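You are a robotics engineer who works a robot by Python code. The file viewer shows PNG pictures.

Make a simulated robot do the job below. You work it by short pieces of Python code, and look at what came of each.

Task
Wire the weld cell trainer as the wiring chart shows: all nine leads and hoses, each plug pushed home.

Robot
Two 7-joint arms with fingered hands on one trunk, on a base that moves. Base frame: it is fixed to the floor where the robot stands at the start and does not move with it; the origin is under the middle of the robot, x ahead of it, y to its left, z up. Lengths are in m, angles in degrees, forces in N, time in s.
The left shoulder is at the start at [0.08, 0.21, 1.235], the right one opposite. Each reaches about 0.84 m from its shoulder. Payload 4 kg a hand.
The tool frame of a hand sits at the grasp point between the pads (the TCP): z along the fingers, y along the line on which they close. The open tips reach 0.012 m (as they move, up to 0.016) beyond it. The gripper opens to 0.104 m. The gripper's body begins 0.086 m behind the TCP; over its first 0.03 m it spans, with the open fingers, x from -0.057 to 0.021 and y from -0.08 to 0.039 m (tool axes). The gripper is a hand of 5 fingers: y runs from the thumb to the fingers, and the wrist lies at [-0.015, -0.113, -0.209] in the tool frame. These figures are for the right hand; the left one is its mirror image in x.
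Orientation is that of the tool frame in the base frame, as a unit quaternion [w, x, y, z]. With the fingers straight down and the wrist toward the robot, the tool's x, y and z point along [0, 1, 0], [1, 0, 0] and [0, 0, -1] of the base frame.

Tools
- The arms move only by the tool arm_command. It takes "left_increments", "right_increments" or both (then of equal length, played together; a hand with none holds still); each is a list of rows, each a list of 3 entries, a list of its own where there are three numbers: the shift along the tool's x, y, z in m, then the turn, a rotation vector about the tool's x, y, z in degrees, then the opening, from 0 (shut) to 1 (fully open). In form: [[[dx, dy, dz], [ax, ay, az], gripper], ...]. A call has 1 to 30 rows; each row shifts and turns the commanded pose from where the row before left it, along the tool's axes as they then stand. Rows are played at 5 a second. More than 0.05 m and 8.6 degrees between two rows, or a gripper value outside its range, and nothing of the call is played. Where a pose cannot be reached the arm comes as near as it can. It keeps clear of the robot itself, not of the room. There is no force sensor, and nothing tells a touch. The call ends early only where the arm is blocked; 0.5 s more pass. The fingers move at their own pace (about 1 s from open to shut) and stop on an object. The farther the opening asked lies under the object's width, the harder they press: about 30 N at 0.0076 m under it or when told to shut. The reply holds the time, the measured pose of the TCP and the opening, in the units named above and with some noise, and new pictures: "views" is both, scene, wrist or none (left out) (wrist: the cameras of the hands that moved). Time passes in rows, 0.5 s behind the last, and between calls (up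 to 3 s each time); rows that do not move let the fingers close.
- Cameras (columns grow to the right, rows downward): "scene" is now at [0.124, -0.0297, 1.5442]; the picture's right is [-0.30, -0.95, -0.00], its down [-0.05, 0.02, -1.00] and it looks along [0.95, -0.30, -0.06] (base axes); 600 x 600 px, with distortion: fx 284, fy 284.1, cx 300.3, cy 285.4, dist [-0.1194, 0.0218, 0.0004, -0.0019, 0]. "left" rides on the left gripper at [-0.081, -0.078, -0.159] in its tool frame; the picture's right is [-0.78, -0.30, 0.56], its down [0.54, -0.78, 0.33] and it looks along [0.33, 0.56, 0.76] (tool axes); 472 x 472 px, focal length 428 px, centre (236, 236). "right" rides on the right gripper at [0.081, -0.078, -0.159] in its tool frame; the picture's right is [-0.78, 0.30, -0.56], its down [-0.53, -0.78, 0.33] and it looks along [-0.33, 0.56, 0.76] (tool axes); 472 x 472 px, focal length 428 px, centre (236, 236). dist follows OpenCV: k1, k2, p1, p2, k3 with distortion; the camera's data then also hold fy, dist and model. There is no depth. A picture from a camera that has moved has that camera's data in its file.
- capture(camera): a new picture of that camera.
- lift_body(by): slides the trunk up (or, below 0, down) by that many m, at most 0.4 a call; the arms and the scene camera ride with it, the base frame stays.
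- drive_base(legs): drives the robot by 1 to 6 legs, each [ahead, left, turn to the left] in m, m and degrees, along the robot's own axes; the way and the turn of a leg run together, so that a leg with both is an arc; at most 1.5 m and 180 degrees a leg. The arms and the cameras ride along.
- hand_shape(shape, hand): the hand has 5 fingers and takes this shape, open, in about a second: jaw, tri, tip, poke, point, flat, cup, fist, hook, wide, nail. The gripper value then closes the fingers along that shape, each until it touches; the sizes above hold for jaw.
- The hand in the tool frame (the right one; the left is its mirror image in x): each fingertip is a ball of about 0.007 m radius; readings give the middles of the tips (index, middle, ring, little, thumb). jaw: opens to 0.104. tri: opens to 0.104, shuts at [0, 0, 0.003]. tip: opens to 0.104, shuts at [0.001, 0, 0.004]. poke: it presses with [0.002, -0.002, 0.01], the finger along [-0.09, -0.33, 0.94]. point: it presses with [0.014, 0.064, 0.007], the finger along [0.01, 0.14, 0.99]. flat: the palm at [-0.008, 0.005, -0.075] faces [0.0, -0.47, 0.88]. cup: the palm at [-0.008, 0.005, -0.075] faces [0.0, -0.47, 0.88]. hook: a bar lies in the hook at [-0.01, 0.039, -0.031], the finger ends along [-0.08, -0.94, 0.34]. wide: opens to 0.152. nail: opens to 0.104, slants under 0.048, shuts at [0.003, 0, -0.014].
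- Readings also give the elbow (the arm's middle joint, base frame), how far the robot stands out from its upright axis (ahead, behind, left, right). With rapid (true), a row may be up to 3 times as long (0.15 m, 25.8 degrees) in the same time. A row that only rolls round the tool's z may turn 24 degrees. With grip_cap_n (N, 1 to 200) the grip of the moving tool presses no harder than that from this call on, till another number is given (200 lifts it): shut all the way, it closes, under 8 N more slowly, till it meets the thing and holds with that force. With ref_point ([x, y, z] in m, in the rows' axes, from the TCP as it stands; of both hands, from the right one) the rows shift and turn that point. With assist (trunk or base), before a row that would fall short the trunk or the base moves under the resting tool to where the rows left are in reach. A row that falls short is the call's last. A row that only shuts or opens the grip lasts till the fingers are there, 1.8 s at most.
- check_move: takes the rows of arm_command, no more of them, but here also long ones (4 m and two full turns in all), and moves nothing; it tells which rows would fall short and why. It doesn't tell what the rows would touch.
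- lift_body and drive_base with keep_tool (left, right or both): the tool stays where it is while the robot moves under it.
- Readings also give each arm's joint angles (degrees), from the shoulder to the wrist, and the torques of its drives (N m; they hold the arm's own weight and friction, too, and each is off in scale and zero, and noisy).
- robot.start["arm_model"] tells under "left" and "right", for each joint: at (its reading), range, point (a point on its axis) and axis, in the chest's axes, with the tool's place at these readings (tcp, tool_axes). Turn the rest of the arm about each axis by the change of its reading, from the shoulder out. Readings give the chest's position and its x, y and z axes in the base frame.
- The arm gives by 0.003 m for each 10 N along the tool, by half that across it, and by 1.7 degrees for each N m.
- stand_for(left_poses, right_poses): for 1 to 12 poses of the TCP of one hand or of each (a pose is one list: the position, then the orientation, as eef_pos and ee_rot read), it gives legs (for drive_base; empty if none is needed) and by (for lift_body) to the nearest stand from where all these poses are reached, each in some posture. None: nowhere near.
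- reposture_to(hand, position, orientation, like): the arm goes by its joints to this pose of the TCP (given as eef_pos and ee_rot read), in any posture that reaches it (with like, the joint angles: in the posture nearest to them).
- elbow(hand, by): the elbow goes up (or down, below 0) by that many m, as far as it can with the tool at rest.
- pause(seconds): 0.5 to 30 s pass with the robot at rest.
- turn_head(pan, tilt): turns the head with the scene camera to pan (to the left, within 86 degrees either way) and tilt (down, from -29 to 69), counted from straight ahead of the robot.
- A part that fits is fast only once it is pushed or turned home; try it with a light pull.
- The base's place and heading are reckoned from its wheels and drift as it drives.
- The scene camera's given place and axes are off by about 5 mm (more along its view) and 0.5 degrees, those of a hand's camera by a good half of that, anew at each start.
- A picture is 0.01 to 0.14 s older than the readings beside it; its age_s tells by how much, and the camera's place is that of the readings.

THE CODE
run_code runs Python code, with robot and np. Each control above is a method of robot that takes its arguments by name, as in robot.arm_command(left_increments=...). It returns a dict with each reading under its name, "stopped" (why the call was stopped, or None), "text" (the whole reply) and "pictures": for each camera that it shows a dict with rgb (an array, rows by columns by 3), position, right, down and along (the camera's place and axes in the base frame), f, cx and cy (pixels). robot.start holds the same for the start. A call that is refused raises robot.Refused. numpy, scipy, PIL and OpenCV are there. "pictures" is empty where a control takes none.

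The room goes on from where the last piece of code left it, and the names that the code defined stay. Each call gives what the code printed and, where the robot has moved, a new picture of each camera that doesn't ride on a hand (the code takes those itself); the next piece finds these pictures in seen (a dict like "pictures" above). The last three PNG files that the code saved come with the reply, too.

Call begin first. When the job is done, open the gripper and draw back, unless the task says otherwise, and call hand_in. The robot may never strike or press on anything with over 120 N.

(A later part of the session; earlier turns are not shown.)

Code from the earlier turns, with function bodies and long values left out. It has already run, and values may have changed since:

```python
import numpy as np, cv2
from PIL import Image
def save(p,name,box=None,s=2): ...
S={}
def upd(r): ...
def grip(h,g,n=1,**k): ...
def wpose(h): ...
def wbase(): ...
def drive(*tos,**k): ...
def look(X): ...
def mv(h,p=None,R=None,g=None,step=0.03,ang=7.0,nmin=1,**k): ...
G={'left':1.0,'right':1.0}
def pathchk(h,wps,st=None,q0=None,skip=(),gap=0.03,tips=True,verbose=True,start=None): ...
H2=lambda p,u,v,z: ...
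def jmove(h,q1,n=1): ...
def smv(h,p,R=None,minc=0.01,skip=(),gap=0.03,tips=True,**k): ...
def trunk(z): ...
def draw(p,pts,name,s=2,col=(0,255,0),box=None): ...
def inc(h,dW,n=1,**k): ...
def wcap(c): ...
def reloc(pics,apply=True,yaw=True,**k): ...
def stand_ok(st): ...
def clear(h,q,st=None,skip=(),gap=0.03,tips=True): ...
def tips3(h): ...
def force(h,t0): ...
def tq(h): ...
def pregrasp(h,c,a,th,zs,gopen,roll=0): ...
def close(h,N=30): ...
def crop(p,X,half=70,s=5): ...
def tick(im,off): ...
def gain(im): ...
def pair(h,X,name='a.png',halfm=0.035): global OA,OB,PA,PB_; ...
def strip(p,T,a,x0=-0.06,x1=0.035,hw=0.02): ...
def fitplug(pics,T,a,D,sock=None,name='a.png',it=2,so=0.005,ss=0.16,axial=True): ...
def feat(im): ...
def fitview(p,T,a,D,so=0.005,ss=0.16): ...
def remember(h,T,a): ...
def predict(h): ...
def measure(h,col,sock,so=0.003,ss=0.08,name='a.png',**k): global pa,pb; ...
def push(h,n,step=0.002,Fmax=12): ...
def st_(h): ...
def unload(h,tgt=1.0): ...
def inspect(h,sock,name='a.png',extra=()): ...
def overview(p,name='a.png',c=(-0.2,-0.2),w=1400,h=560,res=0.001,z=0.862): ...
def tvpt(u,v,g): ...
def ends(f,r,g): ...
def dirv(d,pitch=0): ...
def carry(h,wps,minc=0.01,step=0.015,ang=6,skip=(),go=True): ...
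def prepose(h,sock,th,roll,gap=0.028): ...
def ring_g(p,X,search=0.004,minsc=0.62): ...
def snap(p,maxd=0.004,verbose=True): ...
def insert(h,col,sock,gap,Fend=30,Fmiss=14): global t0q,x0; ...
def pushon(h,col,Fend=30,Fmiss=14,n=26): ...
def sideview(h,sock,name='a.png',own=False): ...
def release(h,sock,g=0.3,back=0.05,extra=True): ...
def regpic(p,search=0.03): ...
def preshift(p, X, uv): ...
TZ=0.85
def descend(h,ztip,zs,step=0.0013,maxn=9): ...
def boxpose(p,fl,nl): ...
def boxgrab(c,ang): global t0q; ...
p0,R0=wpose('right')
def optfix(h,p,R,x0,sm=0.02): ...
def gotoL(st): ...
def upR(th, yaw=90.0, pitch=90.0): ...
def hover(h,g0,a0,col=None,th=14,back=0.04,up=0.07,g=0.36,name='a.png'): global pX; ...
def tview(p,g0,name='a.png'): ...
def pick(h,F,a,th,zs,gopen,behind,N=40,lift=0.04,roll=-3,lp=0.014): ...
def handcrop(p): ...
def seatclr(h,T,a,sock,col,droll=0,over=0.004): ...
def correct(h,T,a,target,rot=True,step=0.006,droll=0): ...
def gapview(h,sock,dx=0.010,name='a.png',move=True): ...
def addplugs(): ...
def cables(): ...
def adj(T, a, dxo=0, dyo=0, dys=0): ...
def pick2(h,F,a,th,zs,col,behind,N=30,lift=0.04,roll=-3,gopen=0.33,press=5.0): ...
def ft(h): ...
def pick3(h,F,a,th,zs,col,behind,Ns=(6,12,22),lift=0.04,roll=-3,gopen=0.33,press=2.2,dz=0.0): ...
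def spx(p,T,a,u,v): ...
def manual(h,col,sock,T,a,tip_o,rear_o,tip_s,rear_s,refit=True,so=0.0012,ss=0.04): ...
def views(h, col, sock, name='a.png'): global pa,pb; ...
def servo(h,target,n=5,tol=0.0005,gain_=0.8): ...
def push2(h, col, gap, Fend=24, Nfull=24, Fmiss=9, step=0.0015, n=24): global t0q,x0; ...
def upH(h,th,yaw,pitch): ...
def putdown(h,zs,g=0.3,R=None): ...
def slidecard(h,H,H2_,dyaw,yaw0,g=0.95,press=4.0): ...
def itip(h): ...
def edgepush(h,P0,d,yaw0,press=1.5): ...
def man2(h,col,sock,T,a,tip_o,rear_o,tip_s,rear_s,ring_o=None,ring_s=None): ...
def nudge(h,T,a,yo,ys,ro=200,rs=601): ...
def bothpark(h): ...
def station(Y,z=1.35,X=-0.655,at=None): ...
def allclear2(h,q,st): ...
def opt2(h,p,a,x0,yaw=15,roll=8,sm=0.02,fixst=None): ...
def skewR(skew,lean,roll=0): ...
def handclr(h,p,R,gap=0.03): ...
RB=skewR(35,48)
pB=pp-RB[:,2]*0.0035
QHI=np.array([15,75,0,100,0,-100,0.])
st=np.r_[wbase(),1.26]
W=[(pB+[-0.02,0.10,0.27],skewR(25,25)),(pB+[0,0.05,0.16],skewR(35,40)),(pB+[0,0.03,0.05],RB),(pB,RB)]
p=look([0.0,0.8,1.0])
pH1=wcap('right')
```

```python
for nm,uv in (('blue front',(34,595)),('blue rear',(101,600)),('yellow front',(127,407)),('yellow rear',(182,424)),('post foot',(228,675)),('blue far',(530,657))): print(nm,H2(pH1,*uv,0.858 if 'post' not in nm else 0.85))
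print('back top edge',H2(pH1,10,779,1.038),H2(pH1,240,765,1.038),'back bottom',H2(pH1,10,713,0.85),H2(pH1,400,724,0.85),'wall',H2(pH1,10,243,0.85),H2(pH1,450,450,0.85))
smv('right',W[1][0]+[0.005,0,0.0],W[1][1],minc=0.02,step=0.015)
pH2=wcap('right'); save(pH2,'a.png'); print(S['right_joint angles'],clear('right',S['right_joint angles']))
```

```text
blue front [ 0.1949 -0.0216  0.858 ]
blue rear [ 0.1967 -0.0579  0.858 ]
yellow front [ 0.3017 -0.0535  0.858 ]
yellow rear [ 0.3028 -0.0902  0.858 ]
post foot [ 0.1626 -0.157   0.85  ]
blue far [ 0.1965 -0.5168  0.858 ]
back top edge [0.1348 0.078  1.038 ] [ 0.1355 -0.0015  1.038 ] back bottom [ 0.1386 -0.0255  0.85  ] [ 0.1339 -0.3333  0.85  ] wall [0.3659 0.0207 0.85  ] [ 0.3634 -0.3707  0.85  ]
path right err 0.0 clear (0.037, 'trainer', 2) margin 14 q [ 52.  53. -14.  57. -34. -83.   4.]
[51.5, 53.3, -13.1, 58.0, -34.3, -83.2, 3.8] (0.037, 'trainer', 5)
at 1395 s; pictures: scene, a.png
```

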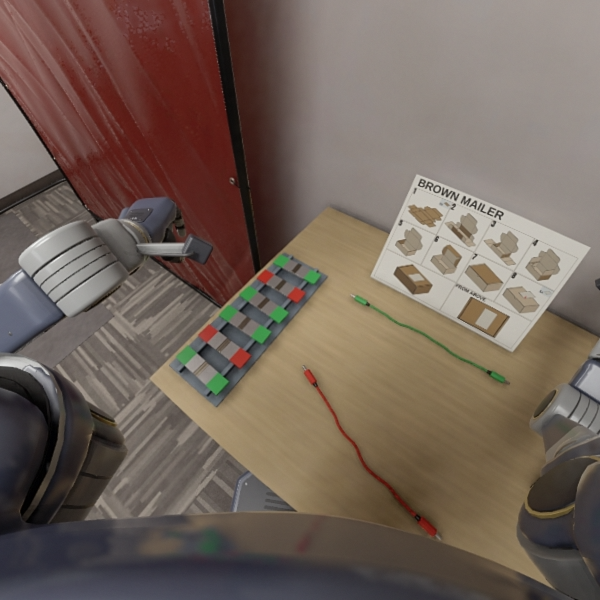

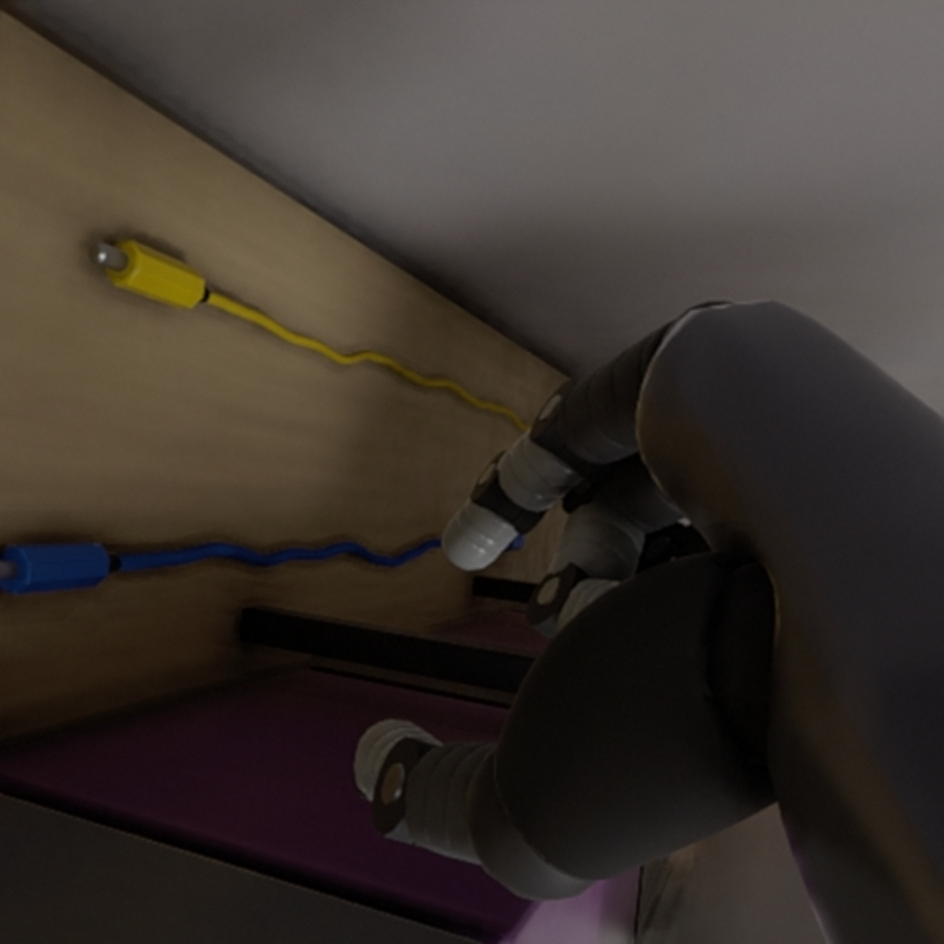

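```python
print(H2(pH2,12,570,0.858),H2(pH2,100,565,0.858))
pp=np.array([0.196,-0.040,0.858]); pB=pp-RB[:,2]*0.0035
carry('right',[(pB+[0.003,0.03,0.07],RB),(pB+[0,0.012,0.03],RB)],minc=0.018,step=0.012,ang=4,skip=('table',))
pH3=wcap('right'); im=draw(pH3,[pp,pp+[0,0.018,0],pp-[0,0.018,0]],None); Image.fromarray(gain(im)).save('a.png'); print(clear('right',S['right_joint angles'],skip=('table',)),tips3('right'))
```

```text
[ 0.1963 -0.0199  0.858 ] [ 0.1964 -0.056   0.858 ]
path right err 0.0 clear (0.032, 'trainer', 20) margin 33 q [ 52.  50. -18.  35. -43. -66.  21.]
end err [ 0.1 -1.6 -0.6] 0.2 width 0.0383 [52.7, 49.4, -17.6, 35.9, -43.7, -65.7, 19.9]
(0.029, 'trainer', 20) [[ 0.2166 -0.045   0.8873]
 [ 0.2118 -0.0014  0.9276]
 [ 0.1735 -0.013   0.888 ]]
at 1398 s; pictures: scene, a.png
```

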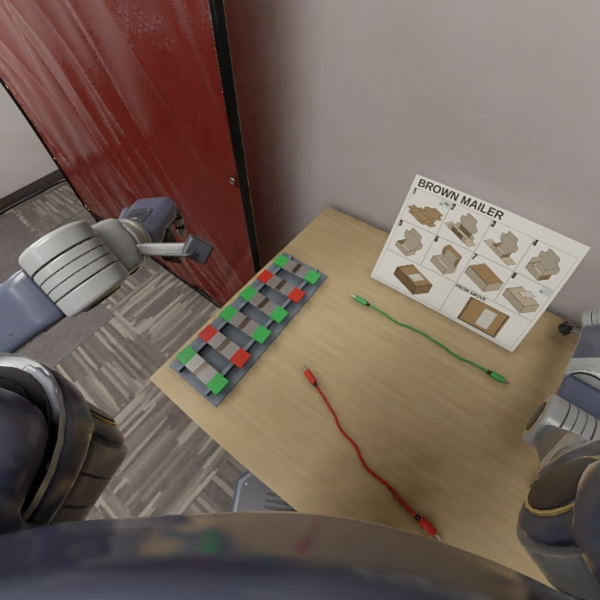

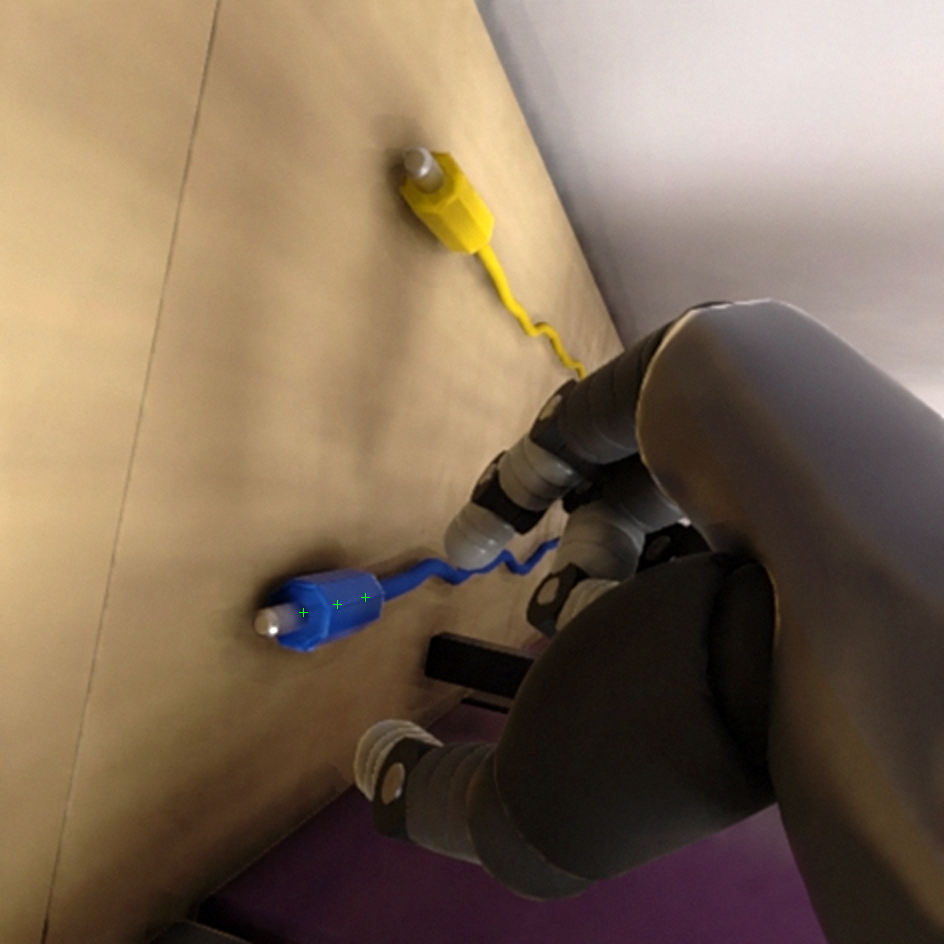

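```python
def touchclose(h,zs,Ns=(6,11),press=1.8,g=None):
    t0=tq(h); log=[]
    if g: G[h]=g; grip(h,g)
    for i in range(10):
        inc(h,[0,0,-0.001]); Fz=force(h,t0)[2]; z=tips3(h)[[0,2],2]; log.append(f'{z.round(4)}|{Fz:.1f}')
        if (Fz<-press and z.min()<zs+0.0095) or Fz<-4 or z.min()<zs+0.0068: break
    print(' '.join(log)); G[h]=0.0
    for N in Ns:
        grip(h,0.0,grip_cap_n=N); upd(robot.pause(seconds=0.5)); print(N,S[h+'_grip_width'],ft(h),tips3(h)[:,2],force(h,t0).round(1))
mv('right',pB+[0,0.001,0.005],RB,step=0.008); print(tips3('right'),clear('right',S['right_joint angles'],skip=('table',)))
A=wcap('right'); touchclose('right',TZ); B=wcap('right')
Image.fromarray(np.hstack([handcrop(A),handcrop(B)])).save('a.png')
```

```text
[[ 0.2167 -0.0553  0.8633]
 [ 0.212  -0.0117  0.9036]
 [ 0.1736 -0.0232  0.8641]] (0.024, 'trainer', 32)
[0.8615 0.8622]|-0.9 [0.8606 0.8613]|-0.8 [0.8605 0.8612]|-0.4 [0.8591 0.8598]|-0.3 [0.8587 0.8594]|-1.1 [0.8578 0.8592]|-3.8
6 0.0125 [[-0.3, 14.5, 5.5], [-8.3, -3.2, -47.3], [0.0, -16.2, 2.7]] [0.8578 0.8991 0.8593] [-1.4  0.6 -3.9]
11 0.0135 [[1.6, 10.8, 3.6], [-8.5, -2.6, -56.4], [0.3, -15.5, 1.8]] [0.8575 0.9052 0.8596] [-1.7  0.5 -3.4]
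at 1405 s; pictures: scene, a.png
```

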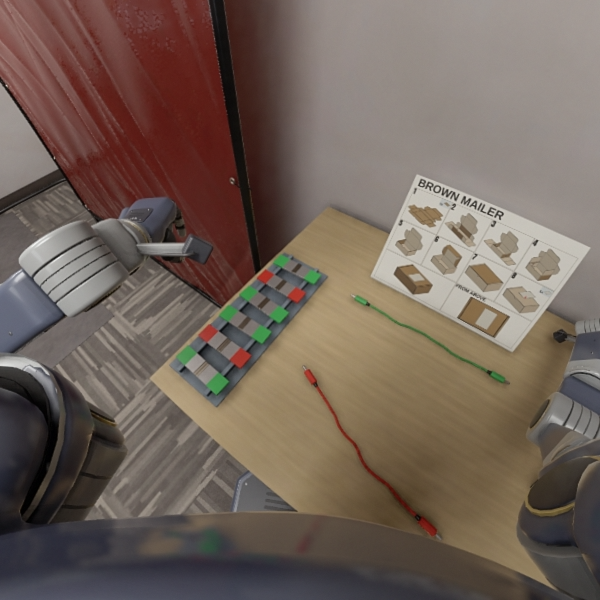

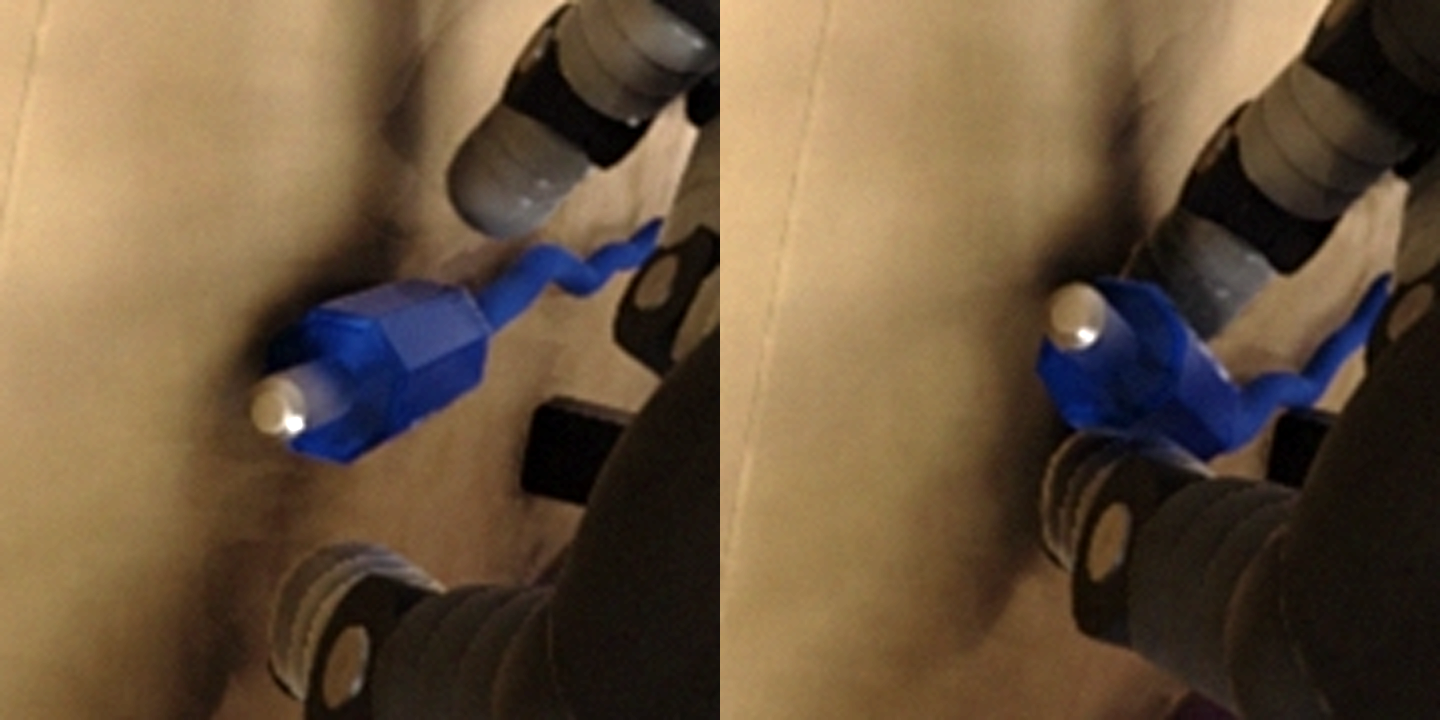

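```python
inc('right',[0.002,0.01,0.02],4); print(ft('right'))
BW=[((0.205,0.02,0.91),skewR(33,45)),((0.21,0.07,1.02),skewR(25,30)),((0.21,0.10,1.14),skewR(15,10))]
carry('right',BW,minc=0.02,step=0.015,ang=5,skip=('table',)); print(ft('right'))
p=wcap('right'); Image.fromarray(np.hstack([handcrop(p),cv2.resize(gain(p['rgb']),(720,720))])).save('a.png')
st=np.r_[wbase(),1.43]; p0=wpose('right')[0]+[0,0,0.17]
BW2=[(p0,wpose('right')[1]),((0.16,0.15,1.44),skewR(10,-35)),((0.04,0.2,1.46),skewR(5,-42)),((-0.12,0.25,1.46),skewR(0,-42))]
for n in (1,2,3,4): pathchk('right',BW2[:n],st=st,skip=('table',))
```

```text
[[1.6, 10.8, 3.6], [-6.9, -1.5, -57.5], [-0.7, -15.9, 2.9]]
path right err 0.0 clear (0.006, 'sign', 21) margin 14 q [  50.   63.    1.   76.   -4. -101.  -14.]
Traceback (most recent call last):
  File "code219", line 3, in <module>
    carry('right',BW,minc=0.02,step=0.015,ang=5,skip=('table',)); print(ft('right'))
    ~~~~~^^^^^^^^^^^^^^^^^^^^^^^^^^^^^^^^^^^^^^^^^^^^^^^^^^^^^^^
  File "code86", line 4, in carry
    if e>0.002 or w[0]<minc: raise RuntimeError('path not ok')
                             ^^^^^^^^^^^^^^^^^^^^^^^^^^^^^^^^^
RuntimeError: path not ok
at 1407 s; pictures: scene
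```

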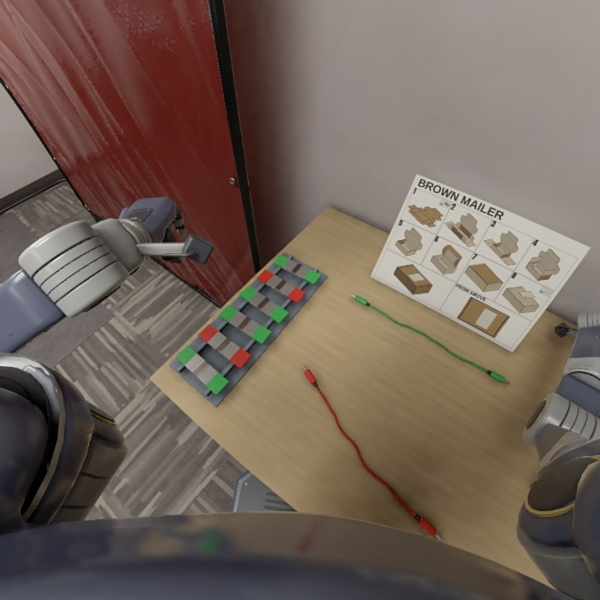

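```python
BW=[((0.20,-0.012,0.93),skewR(35,47)),((0.205,0.01,1.02),skewR(33,38)),((0.205,0.06,1.14),skewR(22,15))]
carry('right',BW,minc=0.02,step=0.015,ang=5,skip=('table',)); print(ft('right'))
p=wcap('right'); Image.fromarray(np.hstack([handcrop(p),cv2.resize(gain(p['rgb']),(720,720))])).save('a.png')
st=np.r_[wbase(),1.43]; p0=wpose('right')[0]+[0,0,0.17]
BW2=[(p0,wpose('right')[1]),((0.17,0.15,1.44),skewR(10,-35)),((0.04,0.2,1.46),skewR(5,-42)),((-0.12,0.25,1.46),skewR(0,-42))]
for n in (1,2,3,4): pathchk('right',BW2[:n],st=st,skip=('table',))
```

```text
path right err 0.0 clear (0.034, 'trainer', 20) margin 17 q [ 52.  64.   1.  72. -11. -98. -13.]
end err [ 1.2  1.  -1.8] 0.7 width 0.0116 [51.7, 64.2, -0.1, 72.7, -11.4, -98.6, -12.0]
[[1.6, 10.8, 3.6], [-6.9, -1.5, -57.5], [0.5, -14.9, 1.8]]
path right err 0.0001 clear (0.104, 'wall', 6) margin 16 q [ 52.  64.  -0.  74. -11. -99. -12.]
path right err 0.0001 clear (0.104, 'wall', 6) margin 1 q [  68.   76.    1.   71.   49. -114.   15.]
path right err 0.0001 clear (0.104, 'wall', 6) margin 1 q [  91.   72.  -14.   95.   88. -114.   39.]
path right err 0.0343 clear (0.104, 'wall', 6) margin 1 q [ 106.   71.   -9.  116.  118. -114.   59.]
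at 1415 s; pictures: scene, a.png
```

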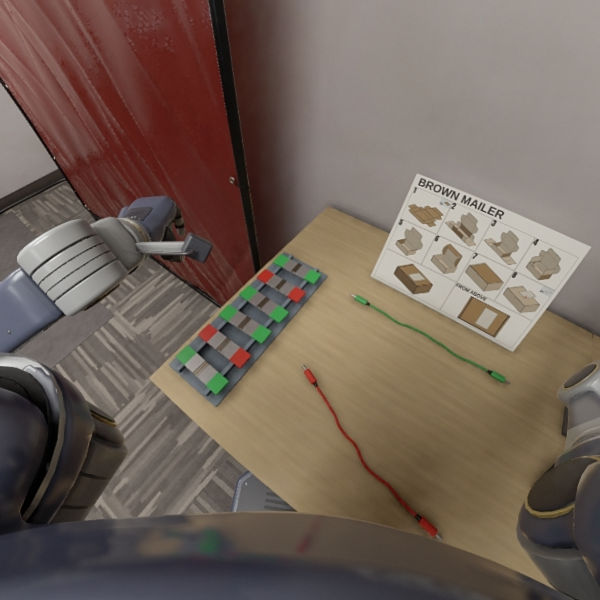

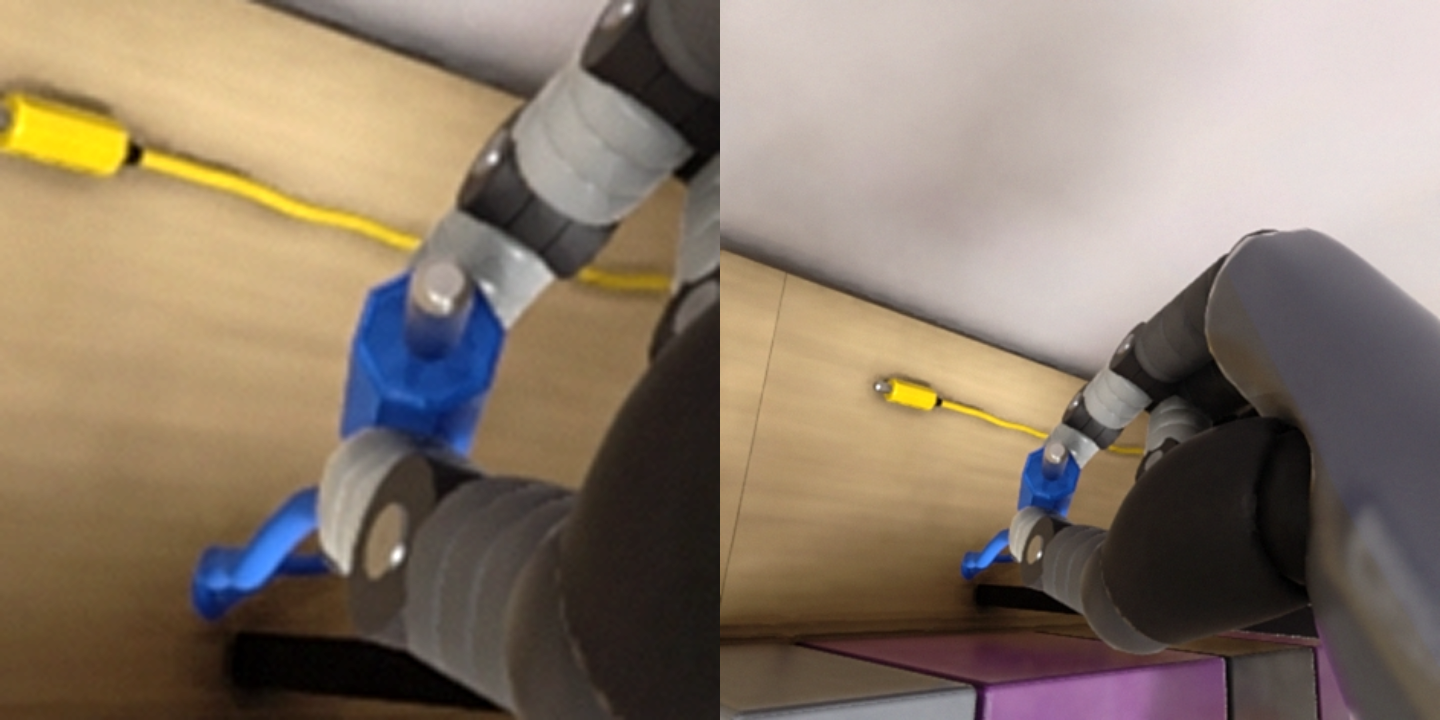

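```python
print(clear('left',S['left_joint angles'],np.r_[wbase(),1.43]))
trunk(1.43)
BW2=[((0.19,0.12,1.39),skewR(25,-30)),((0.18,0.17,1.46),skewR(28,-65)),((0.06,0.19,1.47),skewR(30,-80)),((-0.08,0.25,1.47),skewR(30,-80))]
for n in (1,2,3,4): pathchk('right',BW2[:n],start=wpose('right'),skip=('table',))
p=wcap('right'); Image.fromarray(np.hstack([handcrop(p),cv2.resize(gain(p['rgb']),(720,720))])).save('a.png')
```

```text
(0.244, 'screen', 3)
path right err 0.0 clear (0.109, 'wall', 6) margin 3 q [  50.   73.   25.   76.    9. -112.    3.]
path right err 0.0001 clear (0.109, 'wall', 6) margin 1 q [  43.   72.   42.   86.   24. -113.   24.]
path right err 0.0001 clear (0.109, 'wall', 6) margin 1 q [  60.   52.   33.  111.   62. -114.   54.]
path right err 0.0001 clear (0.109, 'wall', 6) margin 1 q [  92.   44.   22.  132.  102. -114.   81.]
at 1418 s; pictures: scene, a.png
```

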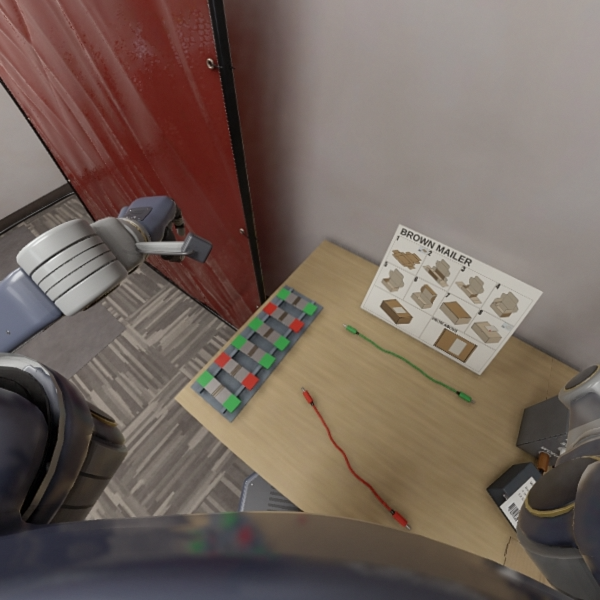

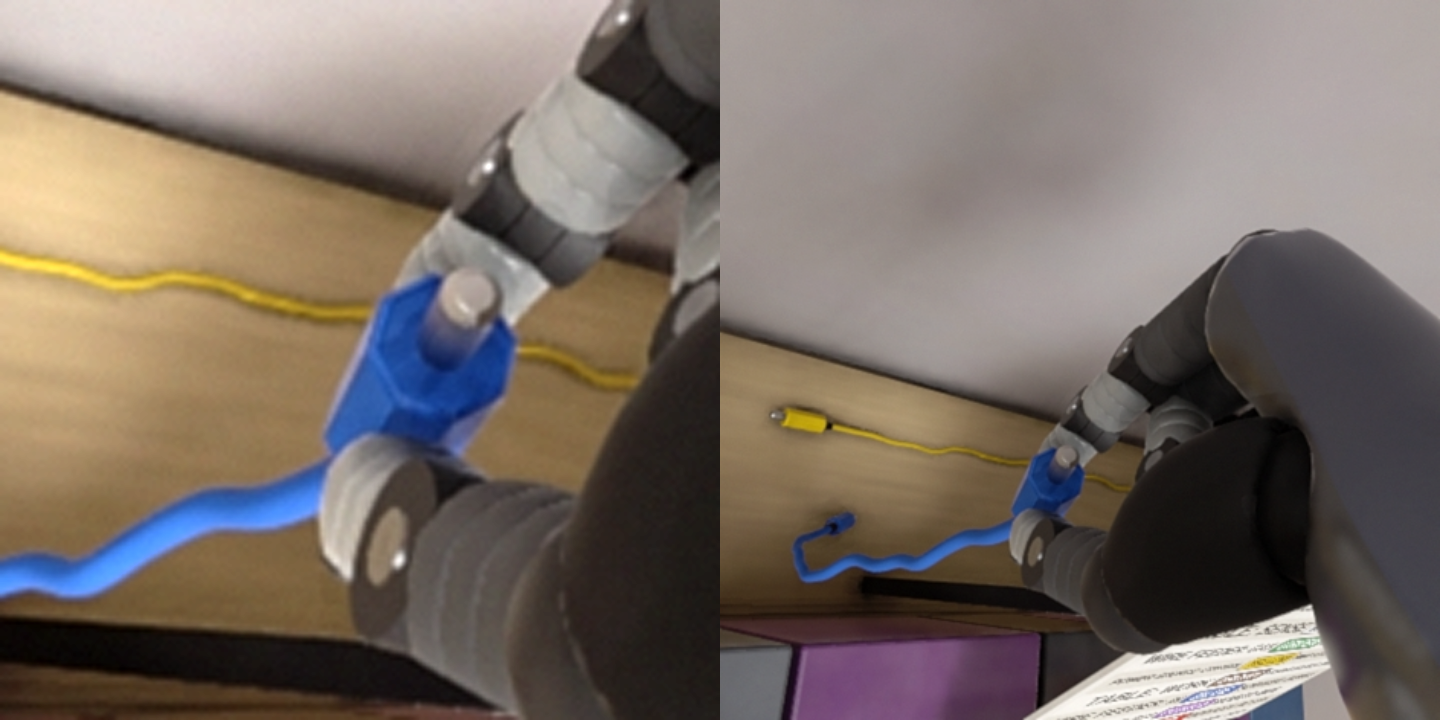

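```python
BW2=[((0.20,0.13,1.38),skewR(35,-25)),((0.19,0.17,1.46),skewR(45,-60))]
carry('right',BW2,step=0.012,ang=5,skip=('table',)); upd(robot.pause(seconds=1.0)); print(ft('right'))
p=wcap('right'); q=look([0.15,0.17,1.1]); Image.fromarray(np.hstack([handcrop(p),cv2.resize(q['rgb'],(720,720))])).save('a.png'); save(q,'b.png')
```

```text
path right err 0.0 clear (0.107, 'wall', 6) margin 5 q [  37.   69.   36.   98.    8. -107.   31.]
end err [1.  0.3 2.1] 0.4 width 0.011 [36.6, 70.4, 36.9, 97.4, 7.4, -107.8, 31.0]
[[0.8, 9.8, 3.5], [-8.3, -2.4, -57.6], [0.2, -16.4, 3.0]]
at 1426 s; pictures: scene, a.png, b.png
```

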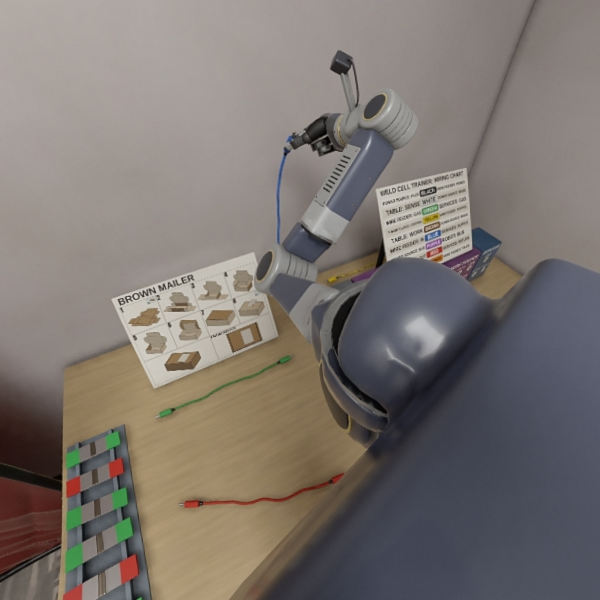

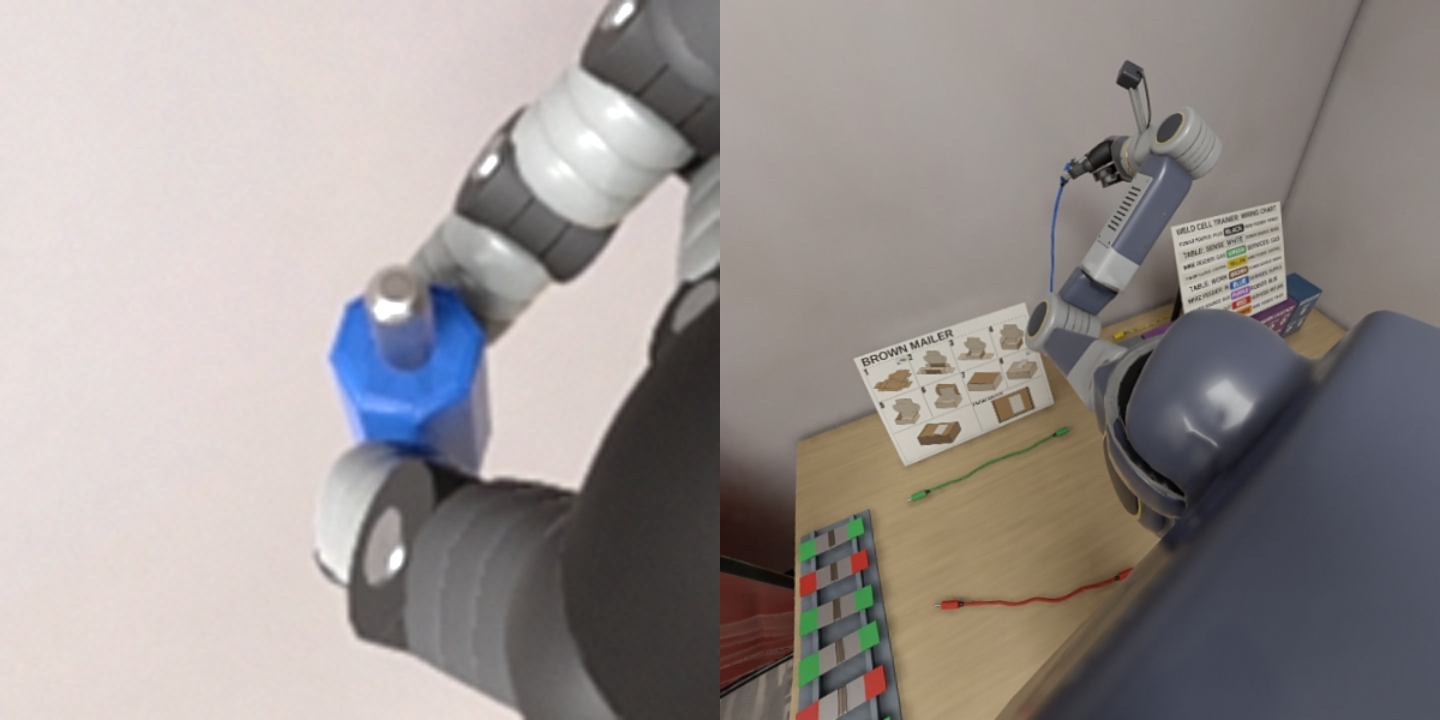

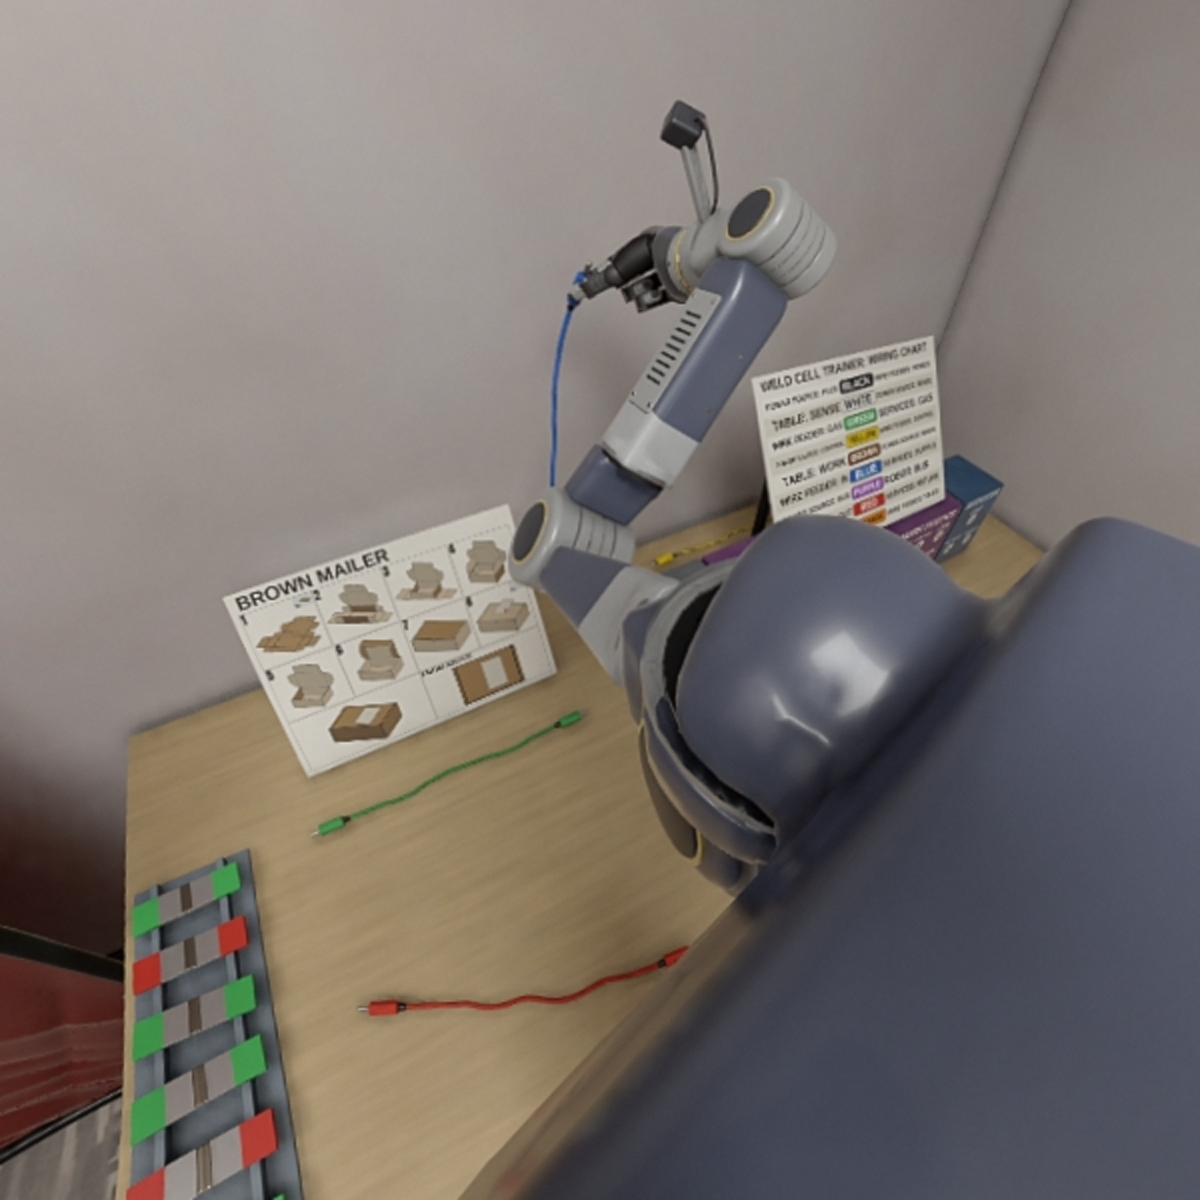

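```python
b=wbase(); drive([b[0]-0.15,b[1]+0.015,b[2]],[b[0]-0.27,b[1]+0.06,b[2]]); print(wpose('right')[0],ft('right'))
p=drive([b[0]-0.27,b[1]+0.06,0],keep_tool='right'); print(wpose('right')[0],S['right_joint angles'],ft('right'),clear('left',S['left_joint angles']))
q=look([-0.05,0.1,1.05]); reloc([q],search=0.03); p=wcap('right'); Image.fromarray(handcrop(p)).save('a.png'); save(q,'b.png'); print(wbase())
```

```text
base [-0.7363  0.5279 28.0151]
[-0.0785  0.23    1.4641] [[0.8, 9.8, 3.5], [-9.2, -3.4, -58.1], [-0.1, -16.6, 2.9]]
base [-0.7323  0.5268 -0.4849]
[-0.0776  0.2221  1.4639] [4.9, 68.3, 24.6, 87.0, 6.8, -92.3, 42.7] [[0.8, 9.8, 3.5], [-7.8, -2.0, -56.5], [0.0, -15.0, 3.4]] (0.305, 'other', 21)
reloc n 10 d [-4.7 -3.  -0.1] yaw -0.11 rms px 0.07
[-0.7295  0.5284 -0.3766]
at 1443 s; pictures: scene, a.png, b.png
```

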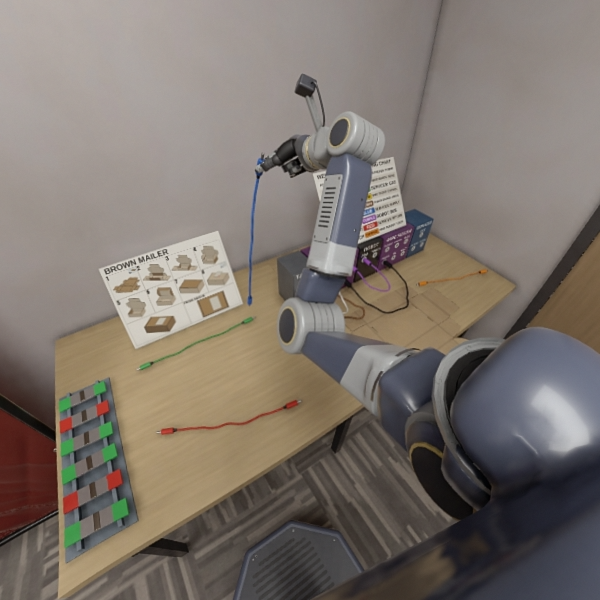

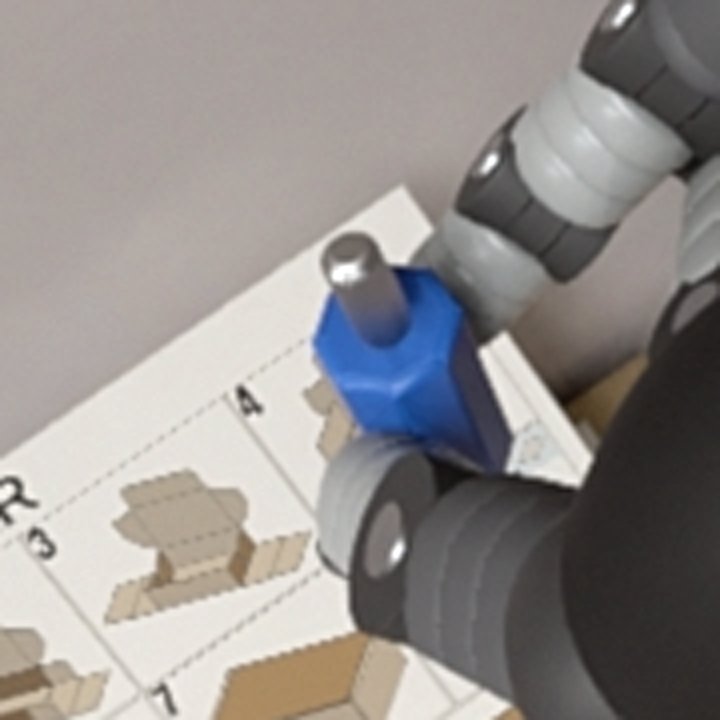

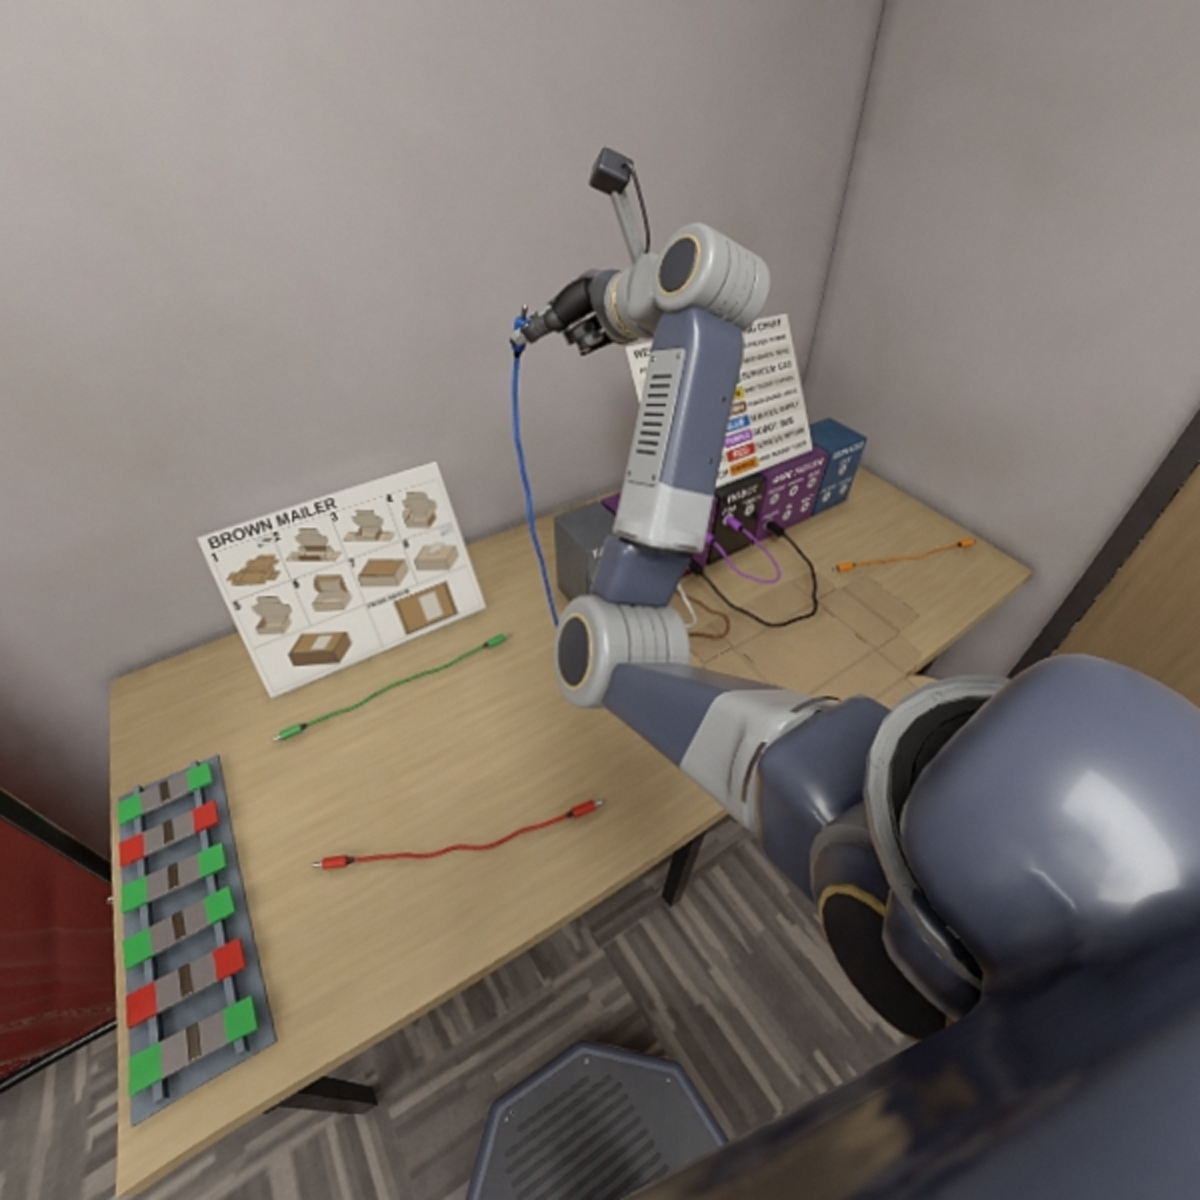

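```python
smv('right',[-0.16,0.22,1.50],skewR(40,-85),step=0.01,ang=4)
LB=[((-0.27,-0.05,1.49),skewR(25,-85)),((-0.27,-0.06,1.36),skewR(30,-80)),((-0.28,-0.18,1.22),skewR(50,-65)),((-0.28,-0.33,1.06),skewR(80,-35)),((-0.25,-0.45,0.93),skewR(105,0))]
for st in ([-0.83,0.05,0,1.36],[-0.83,0.0,0,1.33],[-0.80,0.1,0,1.33]):
    print(st)
    for n in (1,2,3,4,5): pathchk('right',LB[:n],st=st,skip=('table','card'))
```

```text
path right err 0.0 clear (0.3, 'other', 43) margin 19 q [  2.  62.  42. 105.  28. -96.  45.]
[-0.83, 0.05, 0, 1.36]
path right err 0.0 clear (0.382, 'label', 46) margin 17 q [-19.  66.  28. 109.  17. -95.  61.]
path right err 0.0 clear (0.376, 'label', 46) margin 17 q [-24.  41.  34. 118.  20. -82.  55.]
path right err 0.0 clear (0.315, 'pl_P_BUS', 1) margin 17 q [-23.  19.  41. 121.  12. -69.  53.]
path right err 0.0 clear (0.249, 'pl_R_BUS', 0) margin 17 q [-20.  22.  42. 100. -29. -68.  64.]
path right err 0.0002 clear (0.15, 'trainer', 21) margin 17 q [ 13.  60.  36.  19. -70. -73.  91.]
[-0.83, 0.0, 0, 1.33]
path right err 0.0 clear (0.383, 'label', 46) margin 18 q [-24.  70.  22. 106.  10. -93.  66.]
path right err 0.0 clear (0.375, 'label', 46) margin 18 q [-27.  45.  25. 117.  10. -81.  63.]
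path right err 0.0 clear (0.315, 'pl_P_BUS', 1) margin 18 q [-25.  22.  30. 124.  -0. -73.  63.]
path right err 0.0 clear (0.249, 'pl_R_BUS', 0) margin 18 q [-21.  22.  33. 104. -34. -77.  72.]
path right err 0.0001 clear (0.15, 'trainer', 21) margin 18 q [  4.  55.  31.  34. -62. -83.  88.]
[-0.8, 0.1, 0, 1.33]
path right err 0.0 clear (0.34, 'label', 46) margin 9 q [ -10.   73.   29.  109.   22. -106.   61.]
path right err 0.0 clear (0.321, 'label', 46) margin 9 q [-15.  48.  36. 121.  25. -96.  53.]
path right err 0.0 clear (0.315, 'pl_P_BUS', 1) margin 9 q [-12.  25.  44. 125.  20. -83.  44.]
path right err 0.0 clear (0.249, 'pl_R_BUS', 0) margin 9 q [-10.  23.  42. 105. -21. -72.  52.]
path right err 0.0002 clear (0.15, 'trainer', 21) margin 9 q [ 15.  57.  35.  32. -65. -75.  79.]
at 1450 s; pictures: scene
```

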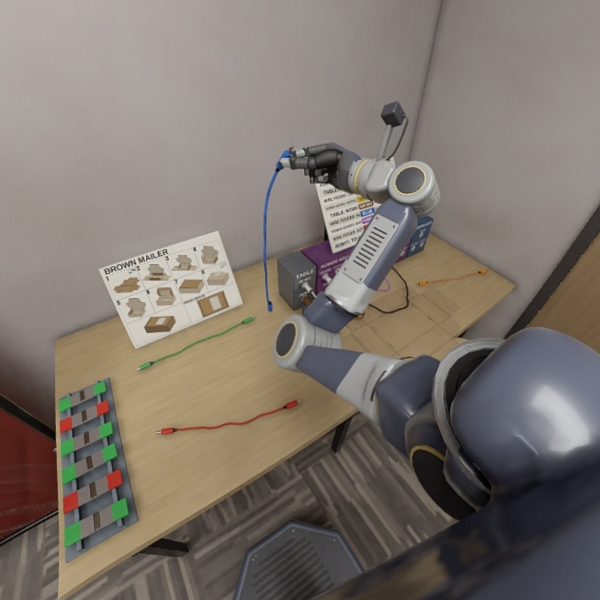

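```python
drive([-0.835,0.528,0],[-0.835,0.255,0]); print(wpose('right')[0],ft('right'))
smv('right',LB[0][0],LB[0][1],step=0.01,ang=4)
drive([-0.825,0.04,0],keep_tool='right'); upd(robot.lift_body(by=float(1.34-S['chest position'][2]),keep_tool='right')); print(wpose('right')[0],S['right_joint angles'],ft('right'),clear('right',S['right_joint angles']))
q=look([-0.1,-0.2,1.0]); reloc([q],search=0.03); p=wcap('right'); Image.fromarray(handcrop(p)).save('a.png'); save(q,'b.png'); print(wbase())
```

```text
base [-0.8401  0.2561  0.3234]
[-0.2695 -0.0594  1.4986] [[1.7, 10.6, 3.7], [-7.8, -2.0, -56.5], [0.0, -15.0, 3.4]]
path right err 0.0 clear (0.305, 'other', 43) margin 11 q [   8.   65.   45.   93.   39. -104.   39.]
base [-0.8262  0.0405 -0.0766]
[-0.2684 -0.0451  1.4912] [-20.6, 71.0, 26.3, 107.5, 13.3, -97.3, 61.7] [[1.7, 10.6, 3.7], [-7.8, -2.0, -56.5], [0.0, -15.0, 3.4]] (0.209, 'other', 46)
reloc n 5 d [ 3.5  5.  -0.2] yaw -0.03 rms px 0.08
[-0.8299  0.0352 -0.0452]
at 1471 s; pictures: scene, a.png, b.png
```

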